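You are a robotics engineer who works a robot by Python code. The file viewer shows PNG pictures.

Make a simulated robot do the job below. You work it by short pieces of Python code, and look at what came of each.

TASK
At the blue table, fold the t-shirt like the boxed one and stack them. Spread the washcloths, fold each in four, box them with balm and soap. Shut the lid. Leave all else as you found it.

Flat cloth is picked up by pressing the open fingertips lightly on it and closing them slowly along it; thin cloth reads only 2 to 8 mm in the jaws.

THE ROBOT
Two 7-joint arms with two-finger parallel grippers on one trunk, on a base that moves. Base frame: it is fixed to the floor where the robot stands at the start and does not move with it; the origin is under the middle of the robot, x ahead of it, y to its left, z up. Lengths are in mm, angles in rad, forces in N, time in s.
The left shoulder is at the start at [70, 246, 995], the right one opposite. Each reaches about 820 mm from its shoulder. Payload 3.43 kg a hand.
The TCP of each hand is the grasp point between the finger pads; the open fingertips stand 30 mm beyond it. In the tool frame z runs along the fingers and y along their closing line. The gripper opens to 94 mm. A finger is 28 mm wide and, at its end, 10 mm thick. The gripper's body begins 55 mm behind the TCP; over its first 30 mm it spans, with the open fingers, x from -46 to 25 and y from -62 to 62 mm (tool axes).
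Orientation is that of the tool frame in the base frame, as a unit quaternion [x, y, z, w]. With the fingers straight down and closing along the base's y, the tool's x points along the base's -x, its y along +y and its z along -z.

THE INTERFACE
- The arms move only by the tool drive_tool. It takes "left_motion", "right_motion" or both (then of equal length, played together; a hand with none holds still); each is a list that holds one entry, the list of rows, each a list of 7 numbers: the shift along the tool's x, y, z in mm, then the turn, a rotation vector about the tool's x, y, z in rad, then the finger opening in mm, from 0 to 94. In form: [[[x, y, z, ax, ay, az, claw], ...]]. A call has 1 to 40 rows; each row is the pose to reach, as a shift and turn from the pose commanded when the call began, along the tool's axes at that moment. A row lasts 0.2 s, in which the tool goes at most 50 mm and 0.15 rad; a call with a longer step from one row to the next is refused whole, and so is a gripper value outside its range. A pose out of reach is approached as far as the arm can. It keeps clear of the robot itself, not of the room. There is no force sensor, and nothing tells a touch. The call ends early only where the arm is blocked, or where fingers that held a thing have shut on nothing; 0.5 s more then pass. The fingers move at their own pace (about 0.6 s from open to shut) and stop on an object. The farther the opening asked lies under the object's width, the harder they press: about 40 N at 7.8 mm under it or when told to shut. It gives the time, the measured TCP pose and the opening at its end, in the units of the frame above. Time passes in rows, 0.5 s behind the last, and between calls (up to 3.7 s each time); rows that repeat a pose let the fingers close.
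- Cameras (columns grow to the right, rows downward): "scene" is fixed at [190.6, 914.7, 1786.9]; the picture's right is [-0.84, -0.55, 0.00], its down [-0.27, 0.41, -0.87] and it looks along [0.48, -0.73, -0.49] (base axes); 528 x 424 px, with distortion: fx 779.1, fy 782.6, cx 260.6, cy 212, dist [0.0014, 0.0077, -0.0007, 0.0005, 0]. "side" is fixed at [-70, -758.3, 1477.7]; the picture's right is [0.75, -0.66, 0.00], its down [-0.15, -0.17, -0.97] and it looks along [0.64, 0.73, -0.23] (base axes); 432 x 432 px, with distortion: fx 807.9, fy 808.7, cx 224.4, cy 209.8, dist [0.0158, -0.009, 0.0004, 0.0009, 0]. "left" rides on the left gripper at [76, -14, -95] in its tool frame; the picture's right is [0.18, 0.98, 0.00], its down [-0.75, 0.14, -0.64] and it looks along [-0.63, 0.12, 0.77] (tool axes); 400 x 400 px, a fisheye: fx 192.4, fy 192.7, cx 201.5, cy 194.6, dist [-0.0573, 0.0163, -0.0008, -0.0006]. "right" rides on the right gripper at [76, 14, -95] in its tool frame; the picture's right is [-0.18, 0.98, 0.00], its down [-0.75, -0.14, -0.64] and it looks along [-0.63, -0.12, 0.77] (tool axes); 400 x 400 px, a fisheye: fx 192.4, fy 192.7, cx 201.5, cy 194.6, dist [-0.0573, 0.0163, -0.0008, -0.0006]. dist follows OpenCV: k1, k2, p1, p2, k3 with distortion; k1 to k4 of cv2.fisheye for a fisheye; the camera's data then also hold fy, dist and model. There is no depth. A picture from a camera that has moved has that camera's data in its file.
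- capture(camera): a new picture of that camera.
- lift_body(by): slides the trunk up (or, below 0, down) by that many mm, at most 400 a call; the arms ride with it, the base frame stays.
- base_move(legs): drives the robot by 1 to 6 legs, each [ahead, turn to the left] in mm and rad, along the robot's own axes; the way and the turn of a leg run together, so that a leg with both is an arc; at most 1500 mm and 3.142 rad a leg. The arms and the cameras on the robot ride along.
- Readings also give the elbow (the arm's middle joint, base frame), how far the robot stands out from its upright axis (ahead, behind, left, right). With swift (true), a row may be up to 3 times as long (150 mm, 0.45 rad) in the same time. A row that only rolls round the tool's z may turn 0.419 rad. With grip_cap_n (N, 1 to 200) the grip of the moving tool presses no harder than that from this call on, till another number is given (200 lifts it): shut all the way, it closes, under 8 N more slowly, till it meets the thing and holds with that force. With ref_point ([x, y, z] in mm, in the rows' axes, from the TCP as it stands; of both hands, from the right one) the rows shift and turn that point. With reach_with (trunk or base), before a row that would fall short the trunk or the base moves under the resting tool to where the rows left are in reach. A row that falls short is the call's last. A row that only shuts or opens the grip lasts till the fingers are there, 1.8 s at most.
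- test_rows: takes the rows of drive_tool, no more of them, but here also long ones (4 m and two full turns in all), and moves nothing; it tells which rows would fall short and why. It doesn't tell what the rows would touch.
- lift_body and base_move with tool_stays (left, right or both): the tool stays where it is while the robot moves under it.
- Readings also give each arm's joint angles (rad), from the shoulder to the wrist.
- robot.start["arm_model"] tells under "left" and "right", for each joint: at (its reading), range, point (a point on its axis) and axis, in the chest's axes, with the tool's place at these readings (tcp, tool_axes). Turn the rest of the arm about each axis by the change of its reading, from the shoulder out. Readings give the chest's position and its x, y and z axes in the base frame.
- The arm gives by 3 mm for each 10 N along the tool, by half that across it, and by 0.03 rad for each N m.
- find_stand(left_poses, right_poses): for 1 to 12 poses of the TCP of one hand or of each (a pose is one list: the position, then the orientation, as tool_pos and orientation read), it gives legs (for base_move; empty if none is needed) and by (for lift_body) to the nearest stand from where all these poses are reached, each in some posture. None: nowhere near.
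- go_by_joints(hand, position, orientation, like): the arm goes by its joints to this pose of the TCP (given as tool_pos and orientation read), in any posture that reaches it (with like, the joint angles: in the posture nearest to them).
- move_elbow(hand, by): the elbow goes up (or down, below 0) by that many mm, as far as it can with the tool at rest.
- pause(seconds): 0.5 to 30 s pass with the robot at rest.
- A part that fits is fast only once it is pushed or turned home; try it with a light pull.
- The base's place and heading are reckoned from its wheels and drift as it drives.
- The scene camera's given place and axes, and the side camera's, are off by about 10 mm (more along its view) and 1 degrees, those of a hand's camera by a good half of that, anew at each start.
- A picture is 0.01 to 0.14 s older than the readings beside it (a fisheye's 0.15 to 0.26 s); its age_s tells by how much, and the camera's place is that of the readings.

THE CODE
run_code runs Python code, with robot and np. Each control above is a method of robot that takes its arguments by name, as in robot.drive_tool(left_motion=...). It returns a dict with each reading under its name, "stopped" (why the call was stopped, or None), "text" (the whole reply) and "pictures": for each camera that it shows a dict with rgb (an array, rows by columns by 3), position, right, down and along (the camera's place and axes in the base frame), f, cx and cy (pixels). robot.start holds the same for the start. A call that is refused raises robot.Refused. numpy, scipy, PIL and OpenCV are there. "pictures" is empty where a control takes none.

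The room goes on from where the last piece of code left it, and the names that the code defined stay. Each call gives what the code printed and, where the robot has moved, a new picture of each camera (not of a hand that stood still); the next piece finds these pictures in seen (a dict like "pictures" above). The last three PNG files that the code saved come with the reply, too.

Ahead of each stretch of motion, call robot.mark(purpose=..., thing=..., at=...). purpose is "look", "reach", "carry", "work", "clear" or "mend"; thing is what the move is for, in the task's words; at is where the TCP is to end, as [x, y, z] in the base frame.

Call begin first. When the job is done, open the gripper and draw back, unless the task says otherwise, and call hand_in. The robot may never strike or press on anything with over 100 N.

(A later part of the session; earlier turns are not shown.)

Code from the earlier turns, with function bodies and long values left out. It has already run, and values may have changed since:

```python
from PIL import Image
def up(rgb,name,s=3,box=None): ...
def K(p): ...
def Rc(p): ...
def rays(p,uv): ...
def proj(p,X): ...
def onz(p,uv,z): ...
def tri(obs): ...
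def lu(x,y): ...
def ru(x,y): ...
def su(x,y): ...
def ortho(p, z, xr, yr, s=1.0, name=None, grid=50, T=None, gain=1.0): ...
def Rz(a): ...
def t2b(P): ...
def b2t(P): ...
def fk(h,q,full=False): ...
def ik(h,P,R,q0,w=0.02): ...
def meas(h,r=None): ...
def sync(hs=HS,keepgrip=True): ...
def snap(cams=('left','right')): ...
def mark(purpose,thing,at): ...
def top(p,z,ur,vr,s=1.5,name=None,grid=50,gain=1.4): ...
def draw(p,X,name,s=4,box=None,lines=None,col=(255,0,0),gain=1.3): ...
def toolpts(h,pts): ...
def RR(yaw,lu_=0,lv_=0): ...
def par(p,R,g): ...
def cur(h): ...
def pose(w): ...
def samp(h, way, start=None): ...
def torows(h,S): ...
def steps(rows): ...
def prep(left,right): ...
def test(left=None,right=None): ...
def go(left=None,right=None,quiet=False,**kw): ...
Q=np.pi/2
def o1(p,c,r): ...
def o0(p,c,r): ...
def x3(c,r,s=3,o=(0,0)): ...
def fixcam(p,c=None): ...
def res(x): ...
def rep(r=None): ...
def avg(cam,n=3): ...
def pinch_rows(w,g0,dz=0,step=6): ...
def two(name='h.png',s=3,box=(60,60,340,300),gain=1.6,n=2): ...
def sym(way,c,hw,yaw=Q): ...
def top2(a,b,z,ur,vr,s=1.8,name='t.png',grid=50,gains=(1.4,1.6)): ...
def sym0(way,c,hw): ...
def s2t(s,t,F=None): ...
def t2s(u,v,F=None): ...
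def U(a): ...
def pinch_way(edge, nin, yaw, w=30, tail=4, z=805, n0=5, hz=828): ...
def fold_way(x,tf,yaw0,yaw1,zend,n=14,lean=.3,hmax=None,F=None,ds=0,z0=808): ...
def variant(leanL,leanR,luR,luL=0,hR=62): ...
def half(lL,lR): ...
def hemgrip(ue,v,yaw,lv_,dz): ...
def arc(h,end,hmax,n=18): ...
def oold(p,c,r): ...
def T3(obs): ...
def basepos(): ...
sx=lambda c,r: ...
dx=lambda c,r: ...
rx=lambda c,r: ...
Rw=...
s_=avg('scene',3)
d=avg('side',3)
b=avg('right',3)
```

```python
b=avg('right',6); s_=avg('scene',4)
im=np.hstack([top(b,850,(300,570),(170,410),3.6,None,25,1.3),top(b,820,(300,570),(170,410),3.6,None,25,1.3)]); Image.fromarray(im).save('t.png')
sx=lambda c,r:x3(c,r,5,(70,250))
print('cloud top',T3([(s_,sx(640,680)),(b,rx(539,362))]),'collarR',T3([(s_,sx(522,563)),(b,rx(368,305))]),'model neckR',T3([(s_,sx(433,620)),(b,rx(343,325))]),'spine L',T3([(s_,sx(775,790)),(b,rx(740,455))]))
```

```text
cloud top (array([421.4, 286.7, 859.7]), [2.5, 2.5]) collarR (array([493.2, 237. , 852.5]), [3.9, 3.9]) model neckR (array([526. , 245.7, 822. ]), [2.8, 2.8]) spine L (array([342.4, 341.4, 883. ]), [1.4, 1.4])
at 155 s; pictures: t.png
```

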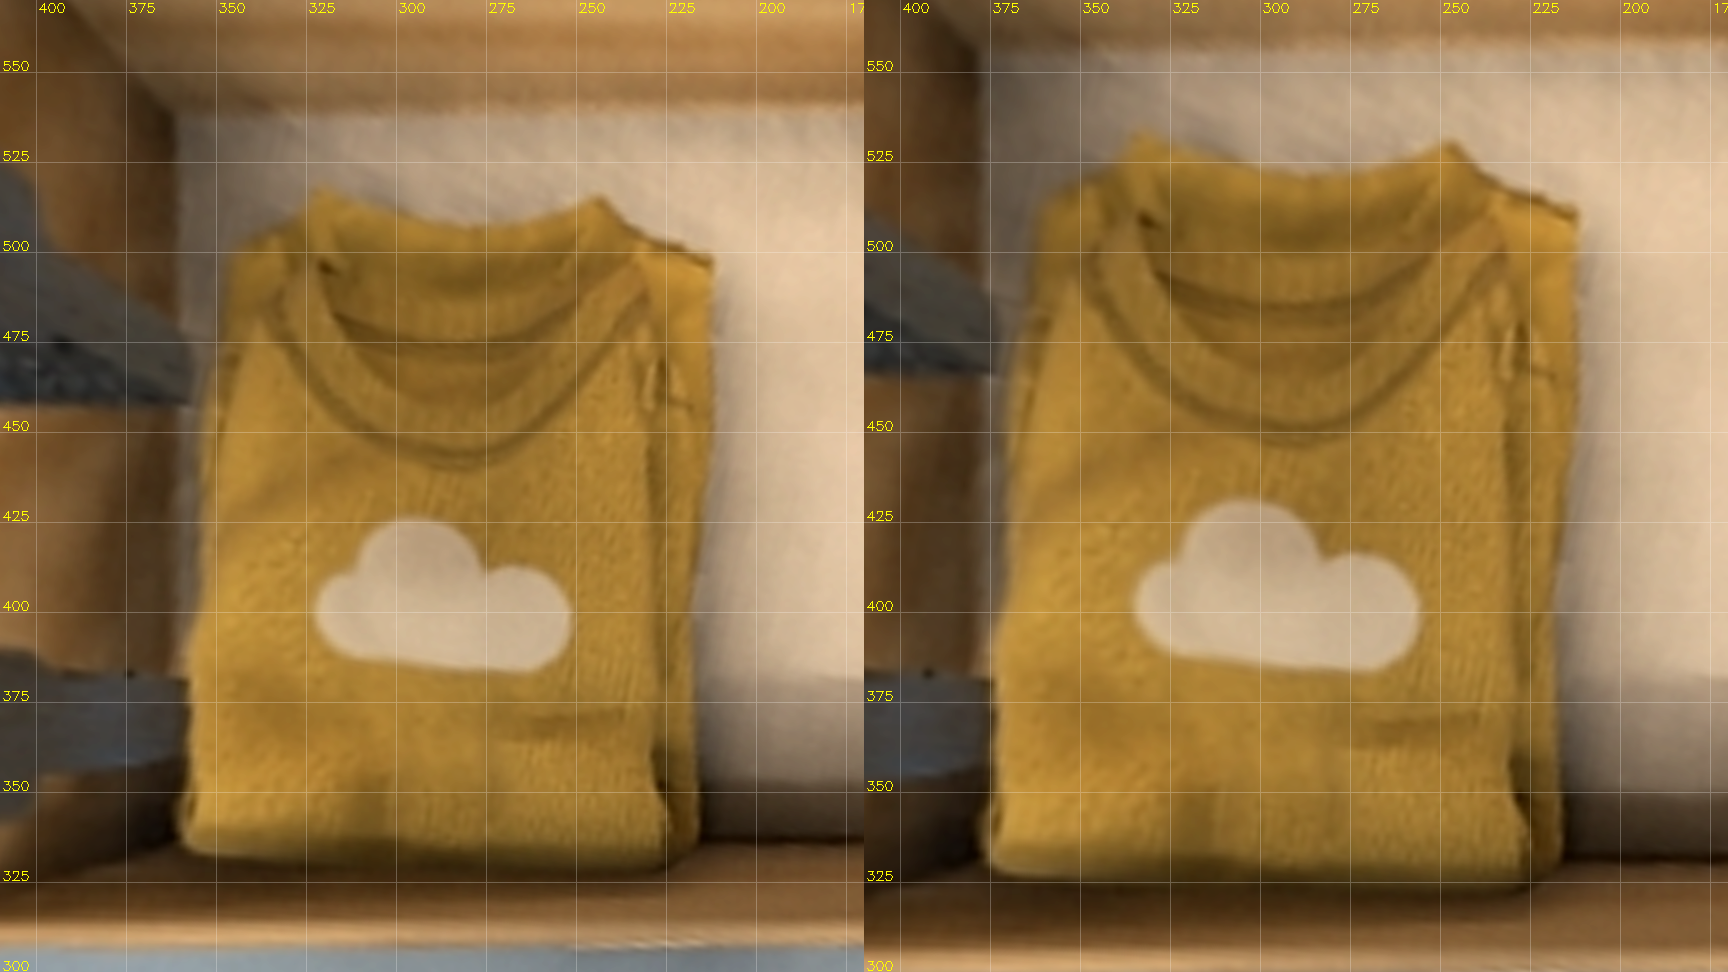

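```python
mark('work','t-shirt',[400,290,870])
go(None,[(5,[400,290,875,Q,0,0,62]),(4,[400,290,843,Q,0,0,62])])
b0=avg('right',3); draw(b0,None,'r.png',3,(0,0,400,300),gain=1.4)
```

```text
t 157.3 stopped None base [203.7, 203.0, 0.232] chest z 1124.1
  left tip [180.9 751.7 985.3] err [-0.3  0.3  0.2] rerr 0.002 g 39.6 q [1.75, 1.32, 1.63, 2.28, -0.66, -1.95, 0.04]
  right tip [399.8 290.4 844.1] err [-0.2  0.5  1.1] rerr 0.005 g 62.1 q [1.17, 0.67, 1.98, 1.36, -1.23, -2.04, -0.26]
at 158 s; pictures: scene, right, side, r.png
```

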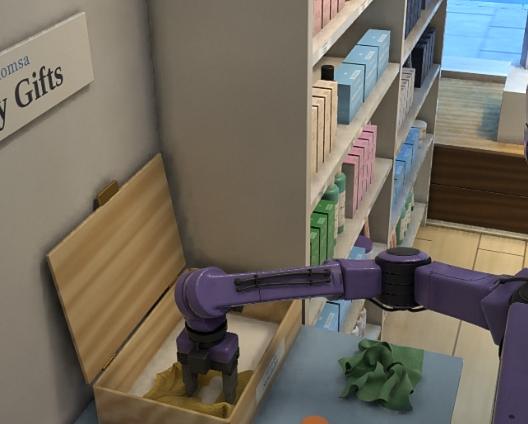

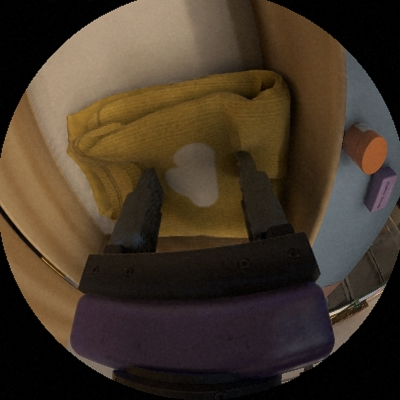

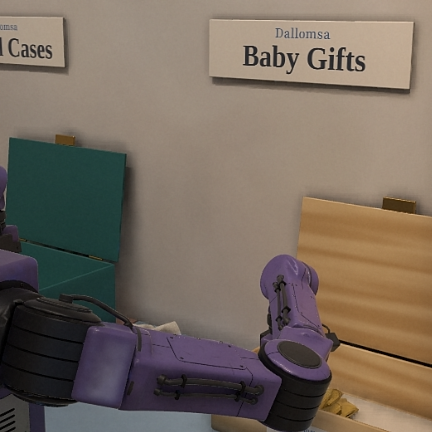

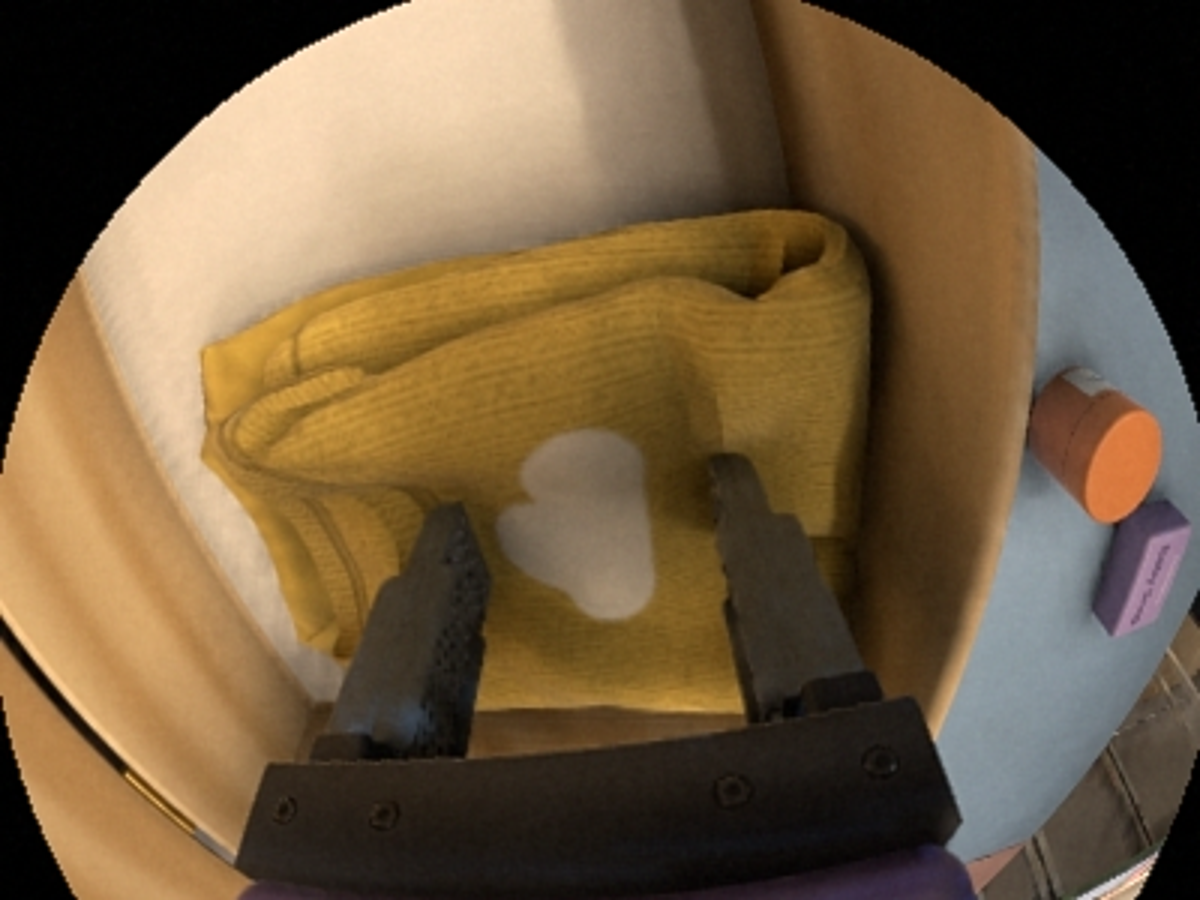

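```python
go(None,[(4,[412,290,842.5,Q,0,0,62])])
b1=avg('right',3)
im=np.hstack([top(p,832,(310,560),(190,330),4.5,None,25,1.6) for p in (b0,b1)]); Image.fromarray(im).save('t.png')
```

```text
t 159.0 stopped None base [203.7, 203.0, 0.232] chest z 1124.0
  left tip [180.7 751.6 985.4] err [-0.6  0.2  0.3] rerr 0.003 g 39.6 q [1.75, 1.32, 1.63, 2.28, -0.66, -1.95, 0.04]
  right tip [411.  290.3 843.7] err [-0.8  0.4  1.2] rerr 0.006 g 62.2 q [1.19, 0.63, 1.98, 1.29, -1.23, -2.03, -0.29]
at 159 s; pictures: scene, right, side, t.png
```

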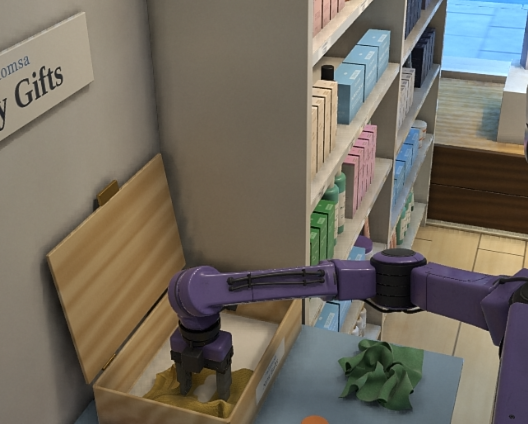

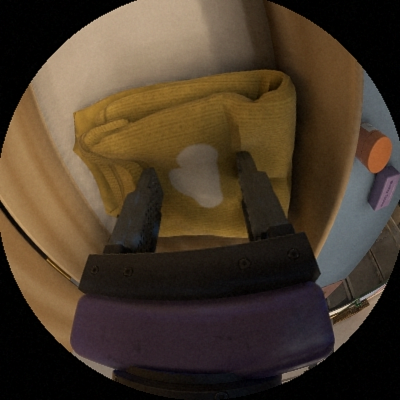

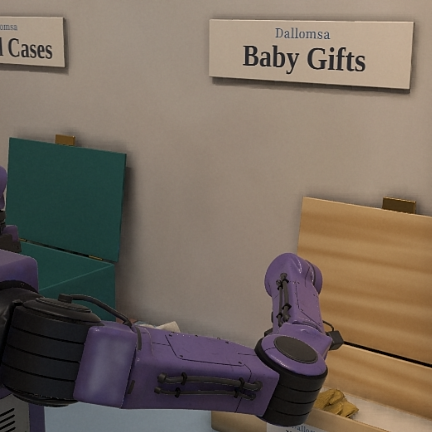

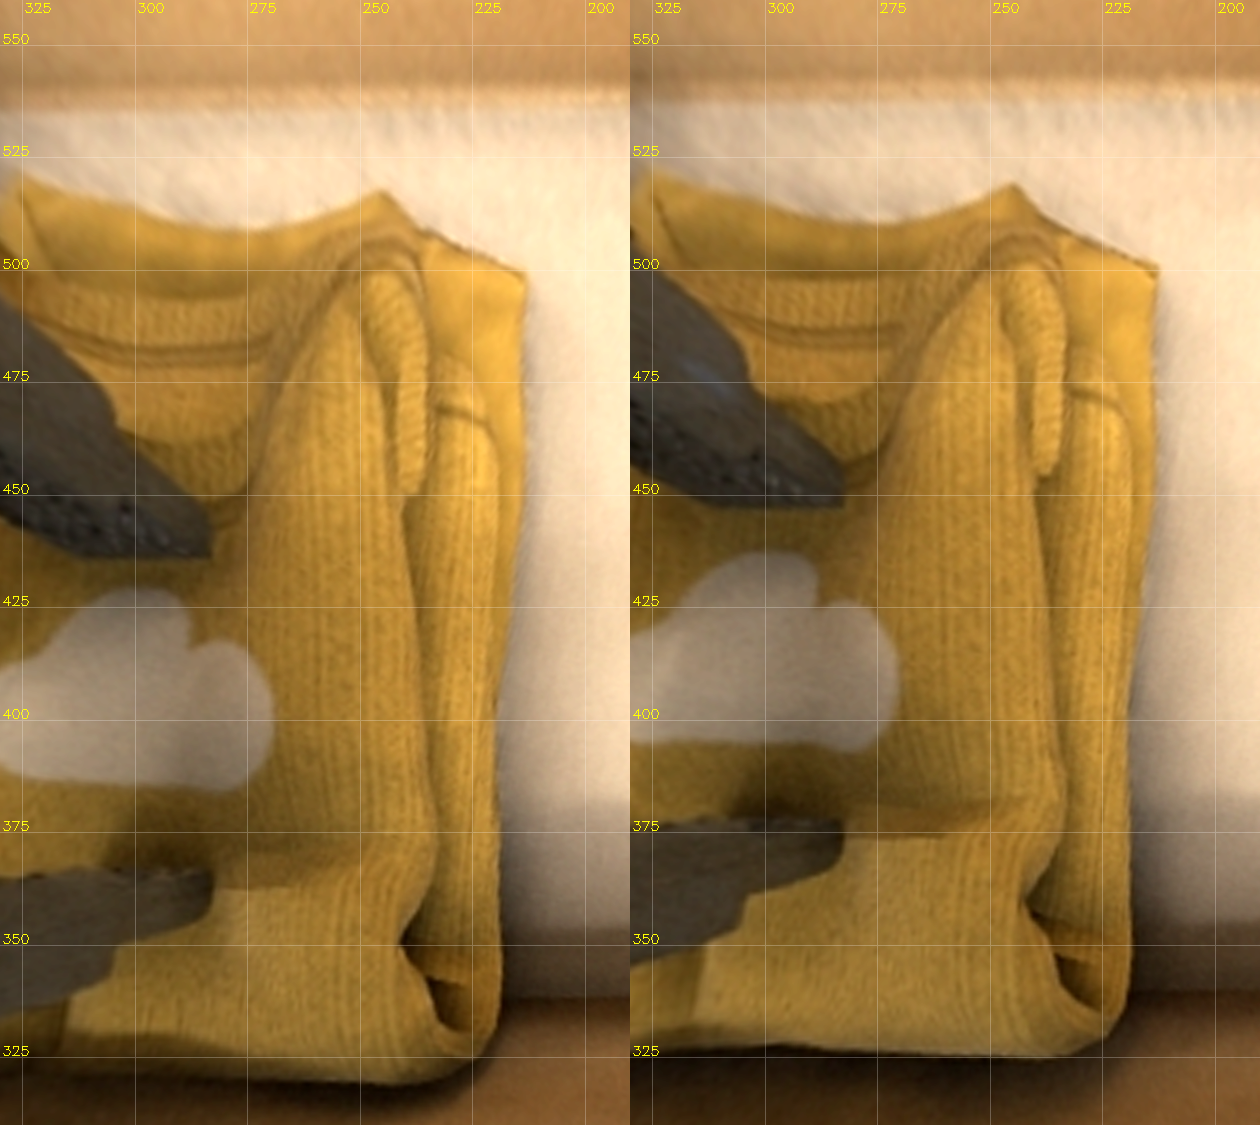

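```python
go(None,[(5,[426,290,842.5,Q,0,0,62])])
b2=avg('right',3)
im=np.hstack([top(p,832,(310,560),(190,330),4.5,None,25,1.6) for p in (b1,b2)]); Image.fromarray(im).save('t.png')
```

```text
t 160.7 stopped None base [203.7, 203.0, 0.232] chest z 1124.0
  left tip [180.7 751.7 985.3] err [-0.5  0.3  0.2] rerr 0.002 g 39.6 q [1.75, 1.32, 1.63, 2.28, -0.66, -1.95, 0.04]
  right tip [424.7 290.  843.5] err [-1.2  0.1  1. ] rerr 0.008 g 62.2 q [1.21, 0.59, 1.97, 1.21, -1.24, -2.02, -0.34]
at 161 s; pictures: scene, right, side, t.png
```

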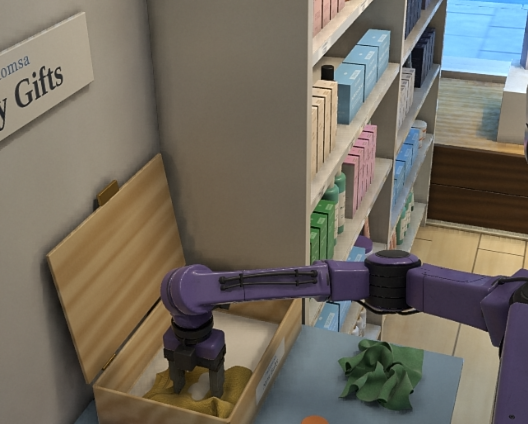

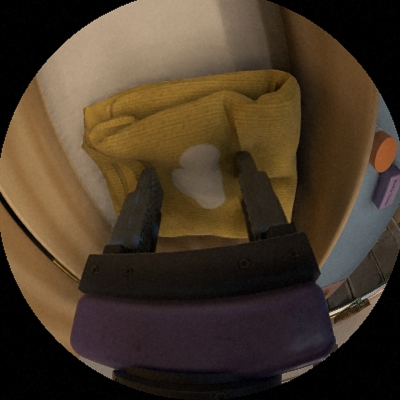

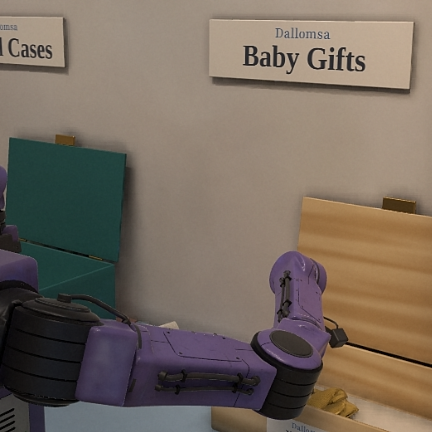

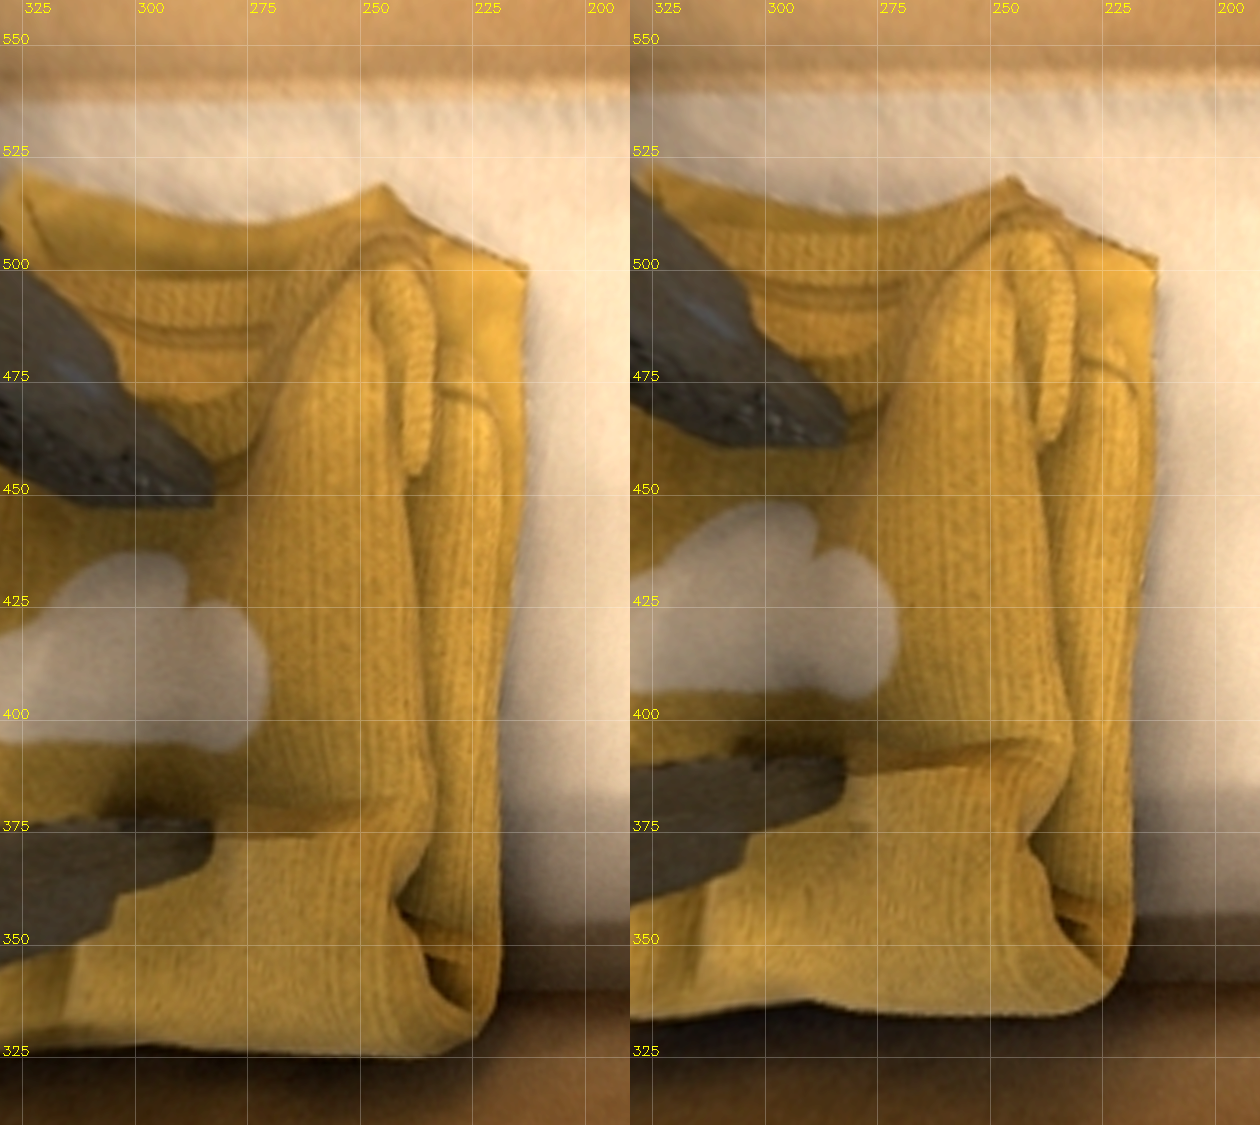

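```python
mark('clear','t-shirt',[425,340,1025])
go(None,[(3,[436,290,842.5,Q,0,0,62]),(1,[435,290,846,Q,0,0,62]),(3,[434,290,900,Q,0,0,60]),(4,[425,345,1000,Q,0,0,34])])
s_=avg('scene',3); d=avg('side',3); b=avg('right',4)
draw(s_,None,'s.png',5,(70,250,310,424),gain=1.3); draw(d,None,'d.png',5,(200,280,432,432),gain=1.5)
im=np.hstack([top(b,852,(300,570),(170,410),3.6,None,25,1.3),top(b,820,(300,570),(170,410),3.6,None,25,1.3)]); Image.fromarray(im).save('t.png')
```

```text
t 163.4 stopped None base [203.7, 203.0, 0.232] chest z 1125.2
  left tip [181.2 751.5 985.1] err [0.  0.1 0. ] rerr 0.000 g 39.6 q [1.75, 1.32, 1.63, 2.28, -0.67, -1.94, 0.04]
  right tip [425.  344.8 999.5] err [ 0.1 -0.2 -0.5] rerr 0.003 g 34.2 q [1.53, 0.48, 1.92, 1.16, -0.86, -2.37, -0.02]
at 163 s; pictures: scene, right, side, s.png, d.png, t.png
```

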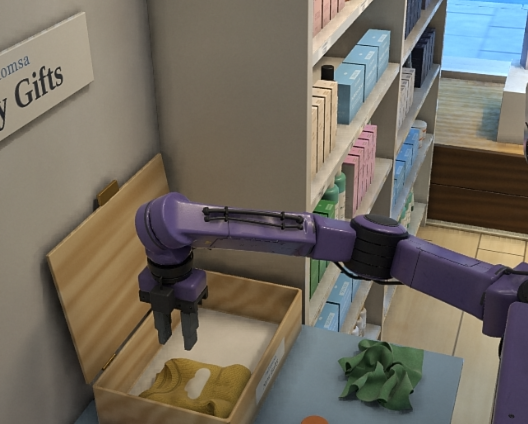

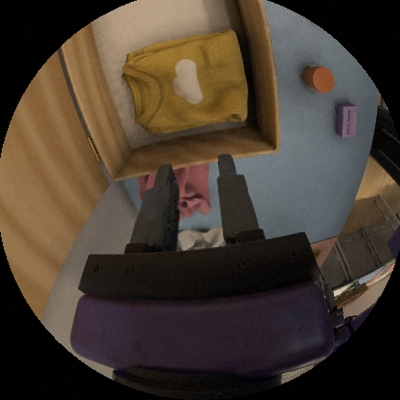

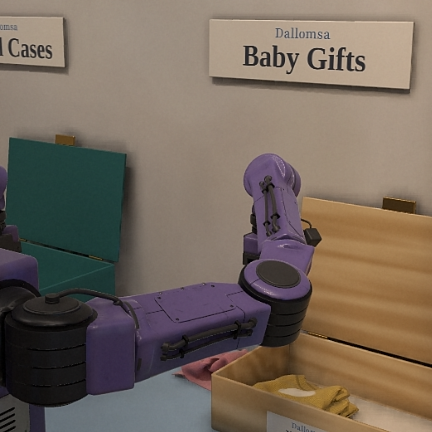

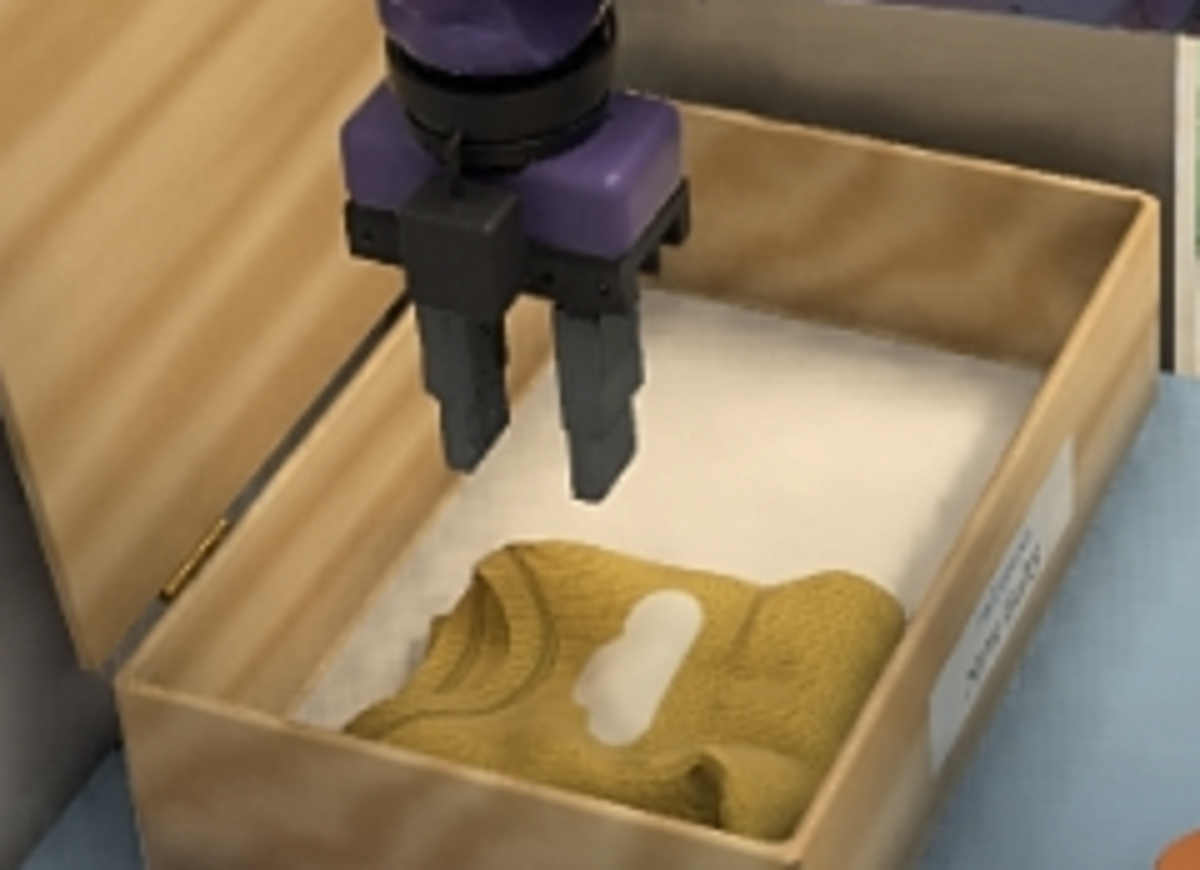

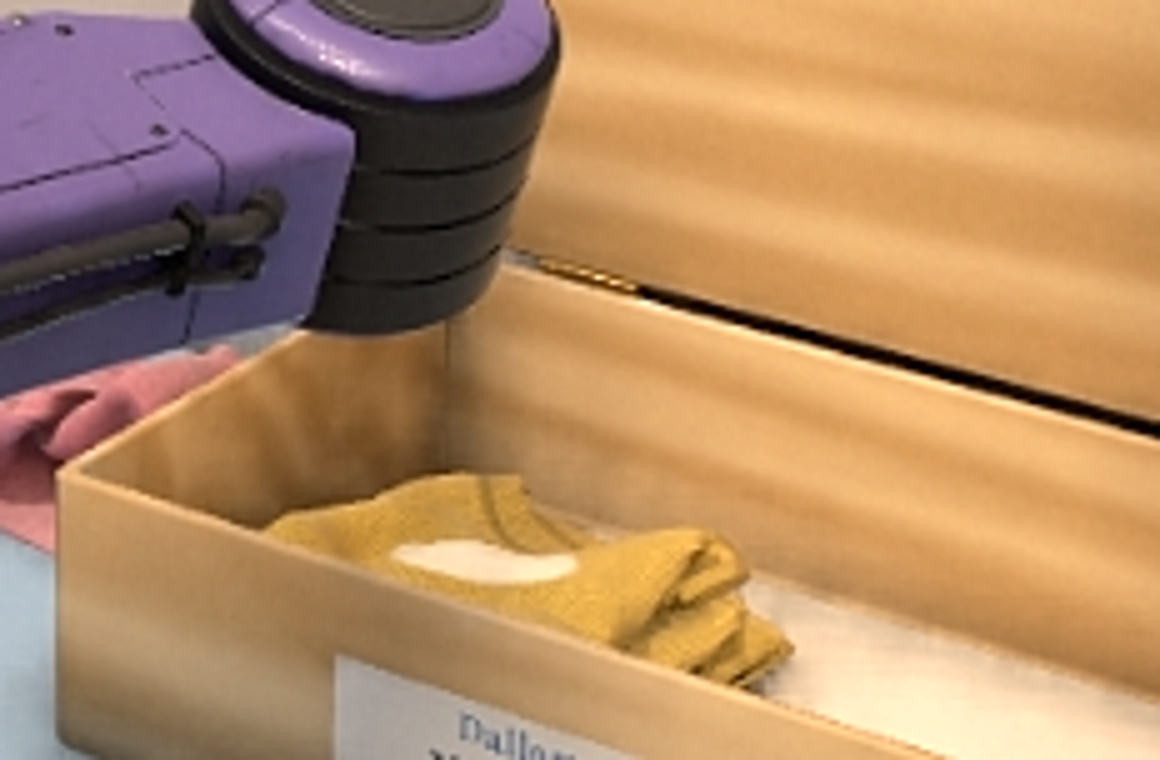

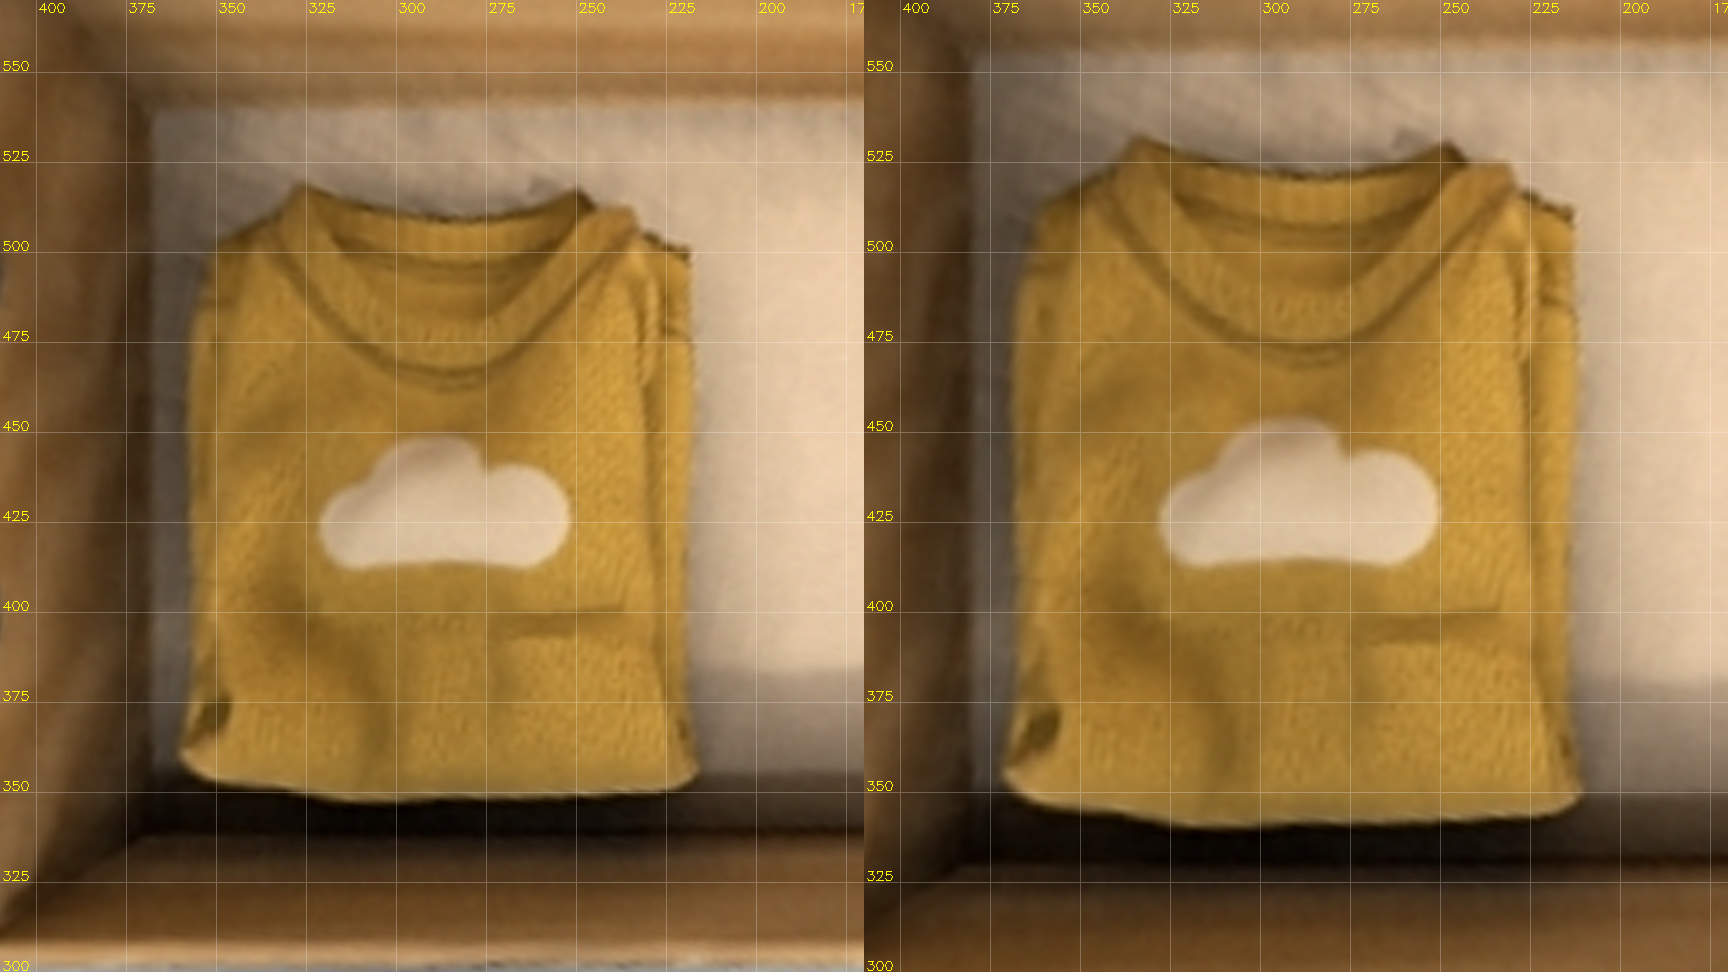

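```python
mark('reach','pink washcloth',[425,460,935])
Lw=[(10,[425,615,905,-Q,.1,-.12,30])]; Rw=[(4,[420,440,985,Q,.05,0,30]),(6,[420,462,905,Q,.1,0,30])]
test(Lw,Rw); go(Lw,Rw)
a,b=avg('left',5),avg('right',5); two(box=(0,0,400,300),s=2.2); top2(a,b,812,(380,630),(390,640),3.6,grid=25,gains=(1.6,1.9))
```

```text
left 10 rows, max step 42.7 mm 0.016 rad
right 10 rows, max step 32.7 mm 0.017 rad
every row is in reach
t 165.9 stopped None base [203.7, 203.0, 0.232] chest z 1125.7
  left tip [425.3 614.8 905. ] err [ 0.3 -0.1  0. ] rerr 0.005 g 30.6 q [1.53, 0.43, 1.61, 1.24, -1.08, -1.71, -0.25]
  right tip [420.1 462.5 905.2] err [0.1 0.4 0.2] rerr 0.003 g 31.2 q [1.36, 0.27, 1.89, 1.19, -1.25, -2.05, -0.01]
at 166 s; pictures: scene, right, left, side, h.png, t.png
```

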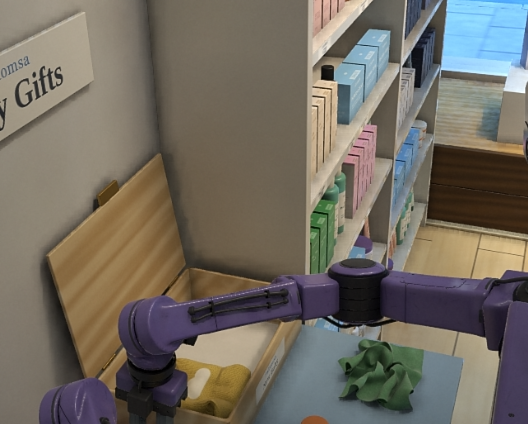

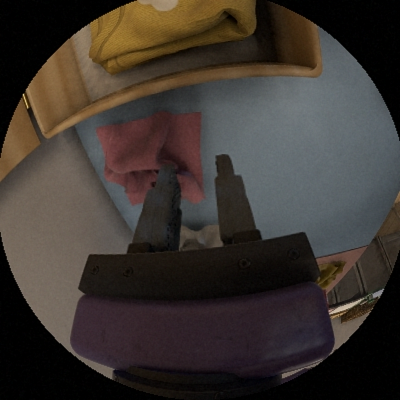

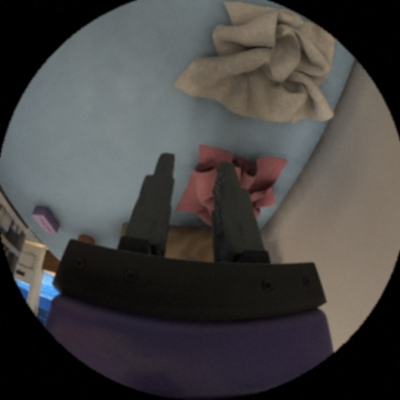

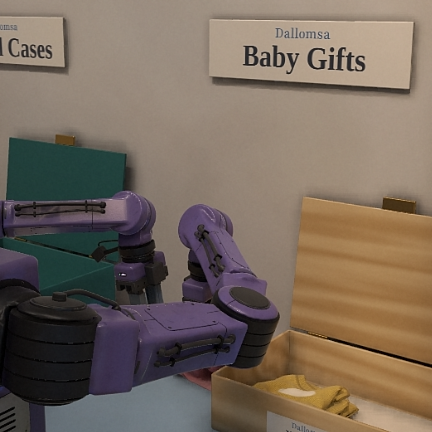

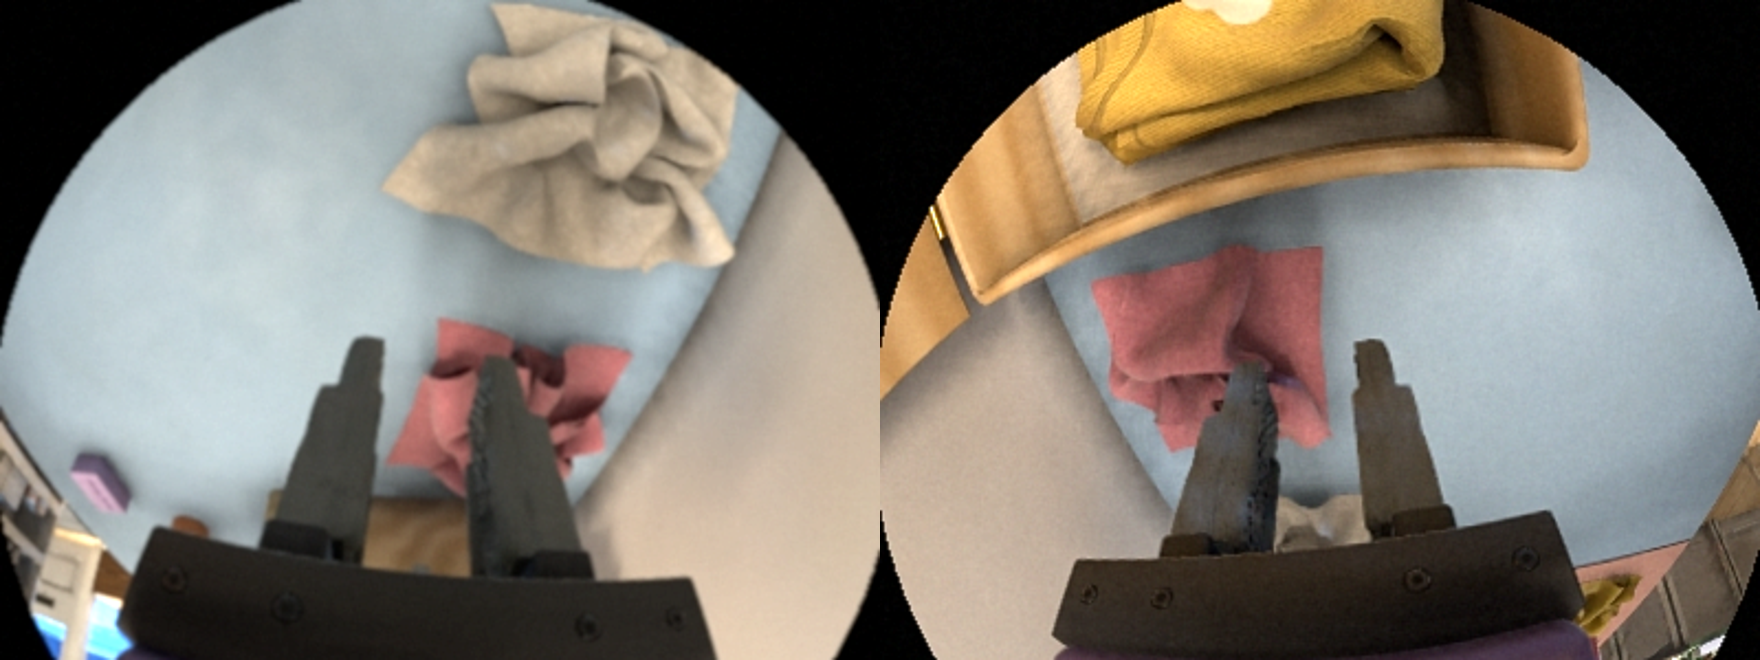

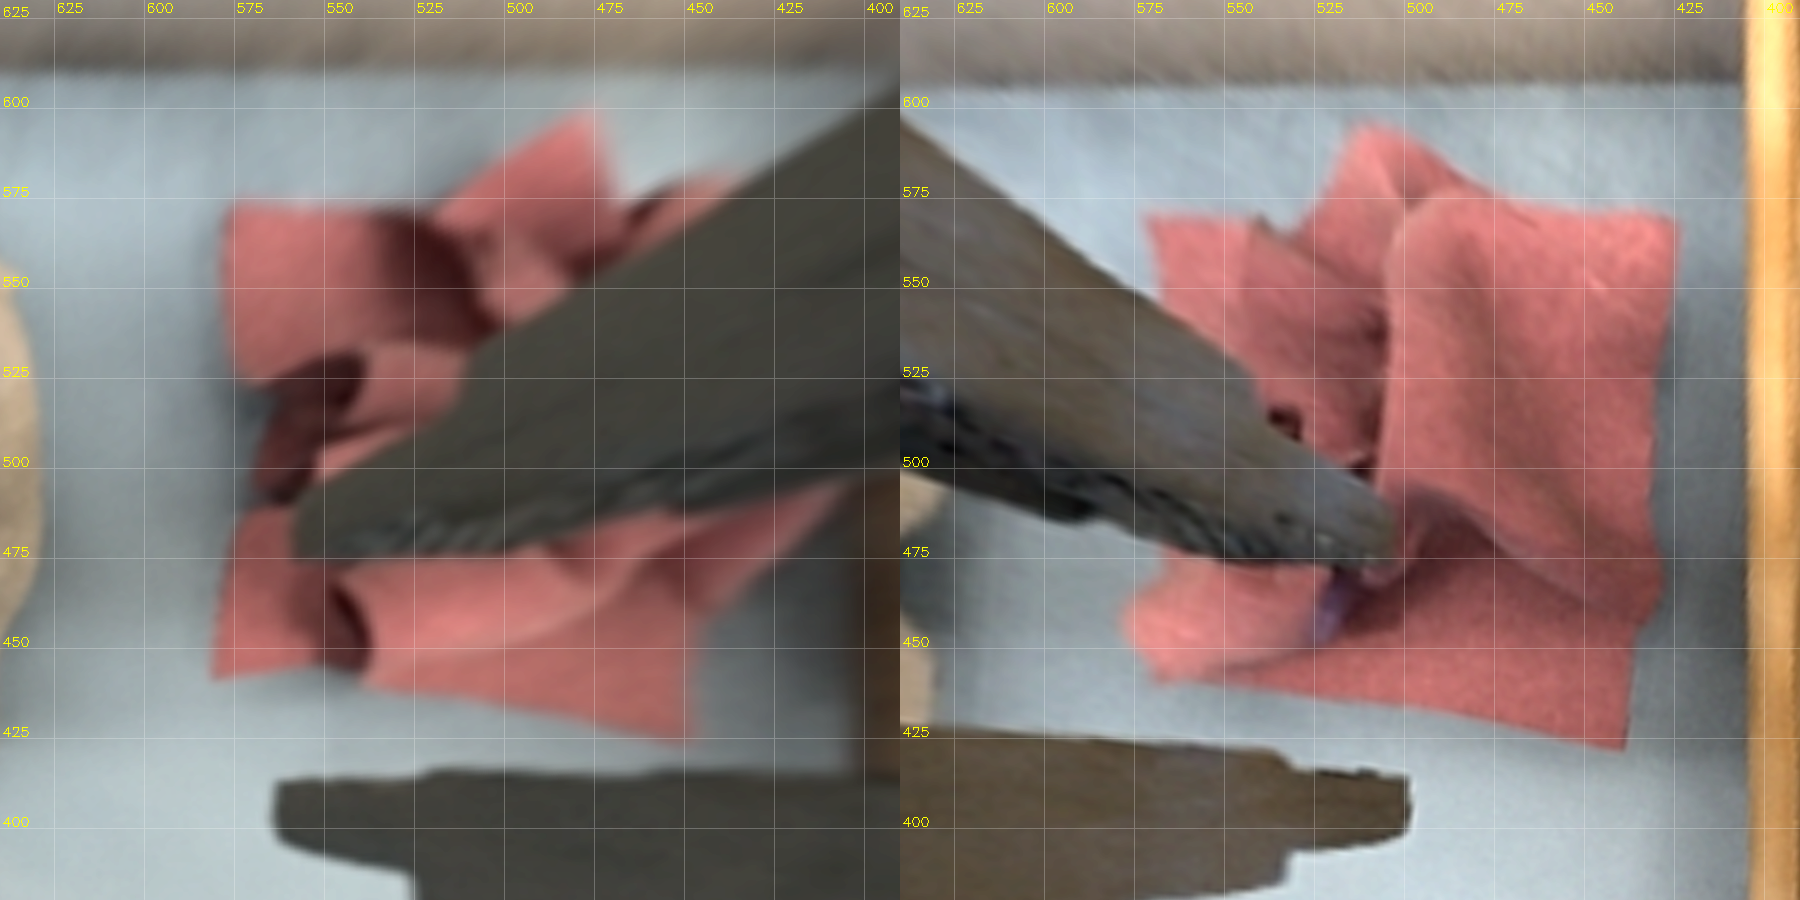

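```python
Ld,Lc,Lx=pinch_way([442.5,573],U(.1),-Q+.1,w=26,tail=4,z=804,n0=4,hz=835); Rd,Rc_,Rx=pinch_way([424.5,457],U(-.16),Q-.16,w=26,tail=4,z=803.5,n0=4,hz=835)
A=np.vstack([samp('left',[(n,w[:5]+[-.14]+w[6:]) for n,w in Ld]),Lc]); A[len(A)-len(Lc):,5]=-.14
B=np.vstack([samp('right',Rd),Rc_])
mark('reach','pink washcloth',[452,453,830])
test(A,B)
```

```text
left 14 rows, max step 29.8 mm 0.051 rad
right 14 rows, max step 24.8 mm 0.065 rad
every row is in reach
at 166 s; pictures: scene, side
```

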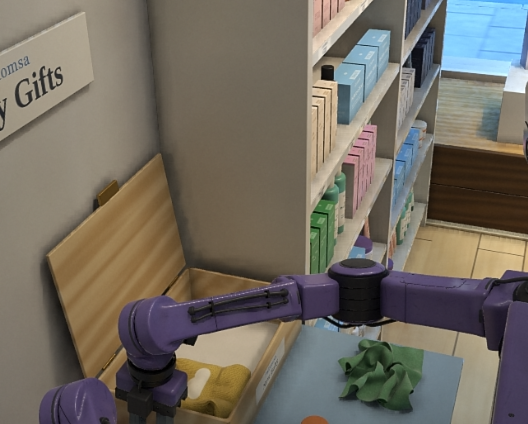

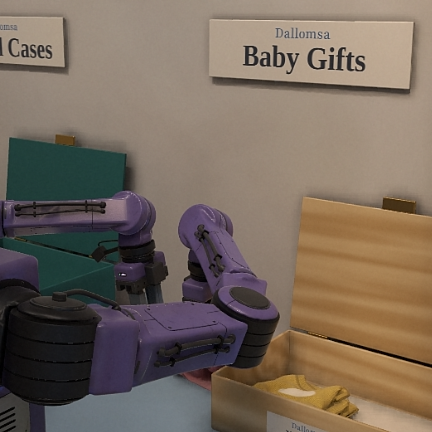

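```python
for lL,lR in ((0,0),(-.03,.03),(-.04,.07)):
    A=np.vstack([samp('left',[(n,w[:5]+[lL]+w[6:]) for n,w in Ld]),Lc]); A[len(A)-len(Lc):,5]=lL
    B=np.vstack([samp('right',[(n,w[:5]+[lR]+w[6:]) for n,w in Rd]),Rc_]); B[len(B)-len(Rc_):,5]=lR
    test(A,B)
```

```text
left 14 rows, max step 30.3 mm 0.064 rad
right 14 rows, max step 24.8 mm 0.065 rad
left hand would fall short: row 11, 12, 13, 14 (row 11: the arm is stretched; short by 4.0 mm and 0.0 rad; the last pose is in reach with the trunk moved by -50.0 mm; with reach_with the robot looks for a place from which the rows are in reach)
left 14 rows, max step 30.2 mm 0.058 rad
right 14 rows, max step 24.8 mm 0.066 rad
left hand would fall short: row 12, 13, 14 (row 12: the arm is stretched; short by 4.0 mm and 0.0 rad; the last pose is in reach with the trunk moved by -50.0 mm; with reach_with the robot looks for a place from which the rows are in reach)
left 14 rows, max step 30.2 mm 0.056 rad
right 14 rows, max step 24.9 mm 0.070 rad
left hand would fall short: row 12, 13, 14 (row 12: the arm is stretched; short by 4.0 mm and 0.0 rad; the last pose is in reach with the trunk moved by -50.0 mm; with reach_with the robot looks for a place from which the rows are in reach)
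at 166 s; pictures: scene, side
```

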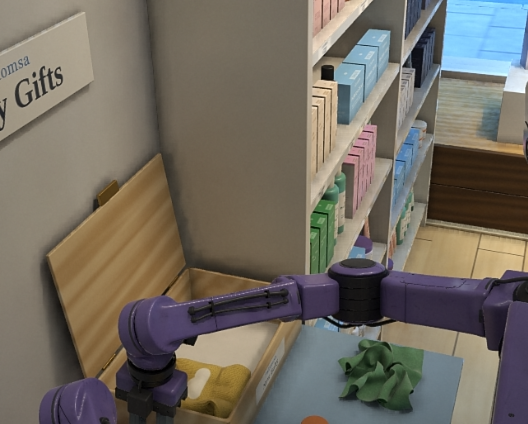

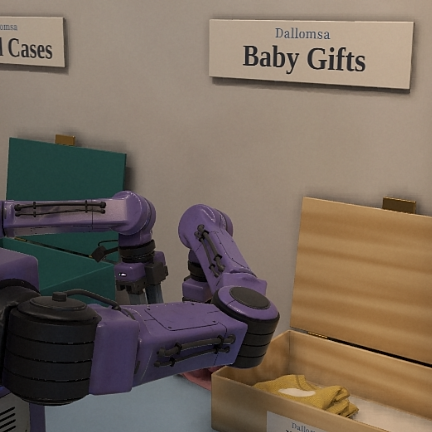

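```python
def inplace(d,c):
    c=c.copy(); c[:,:2]=np.array(d[-1][1][:2])+np.outer(np.minimum(np.arange(1,len(c)+1),5)*.3,[-1,0]); return c
A=np.vstack([samp('left',Ld),inplace(Ld,Lc)]); B=np.vstack([samp('right',Rd),inplace(Rd,Rc_)])
A[6:,2]-=.5
test(A,B); go(A,B); a,b=two()
```

```text
left 14 rows, max step 30.3 mm 0.064 rad
right 14 rows, max step 24.8 mm 0.065 rad
every row is in reach
t 170.7 stopped None base [203.7, 203.0, 0.232] chest z 1124.2
  left tip [457.5 574.1 806.4] err [-0.5 -0.5  2.8] rerr 0.006 g 0.0 q [1.41, -0.08, 1.5, 0.45, -1.08, -1.68, -0.43]
  right tip [439.8 454.8 806.9] err [-0.2  0.6  3.3] rerr 0.007 g 0.0 q [1.27, 0.13, 1.83, 0.83, -1.35, -1.84, -0.14]
at 171 s; pictures: scene, right, left, side, h.png
```

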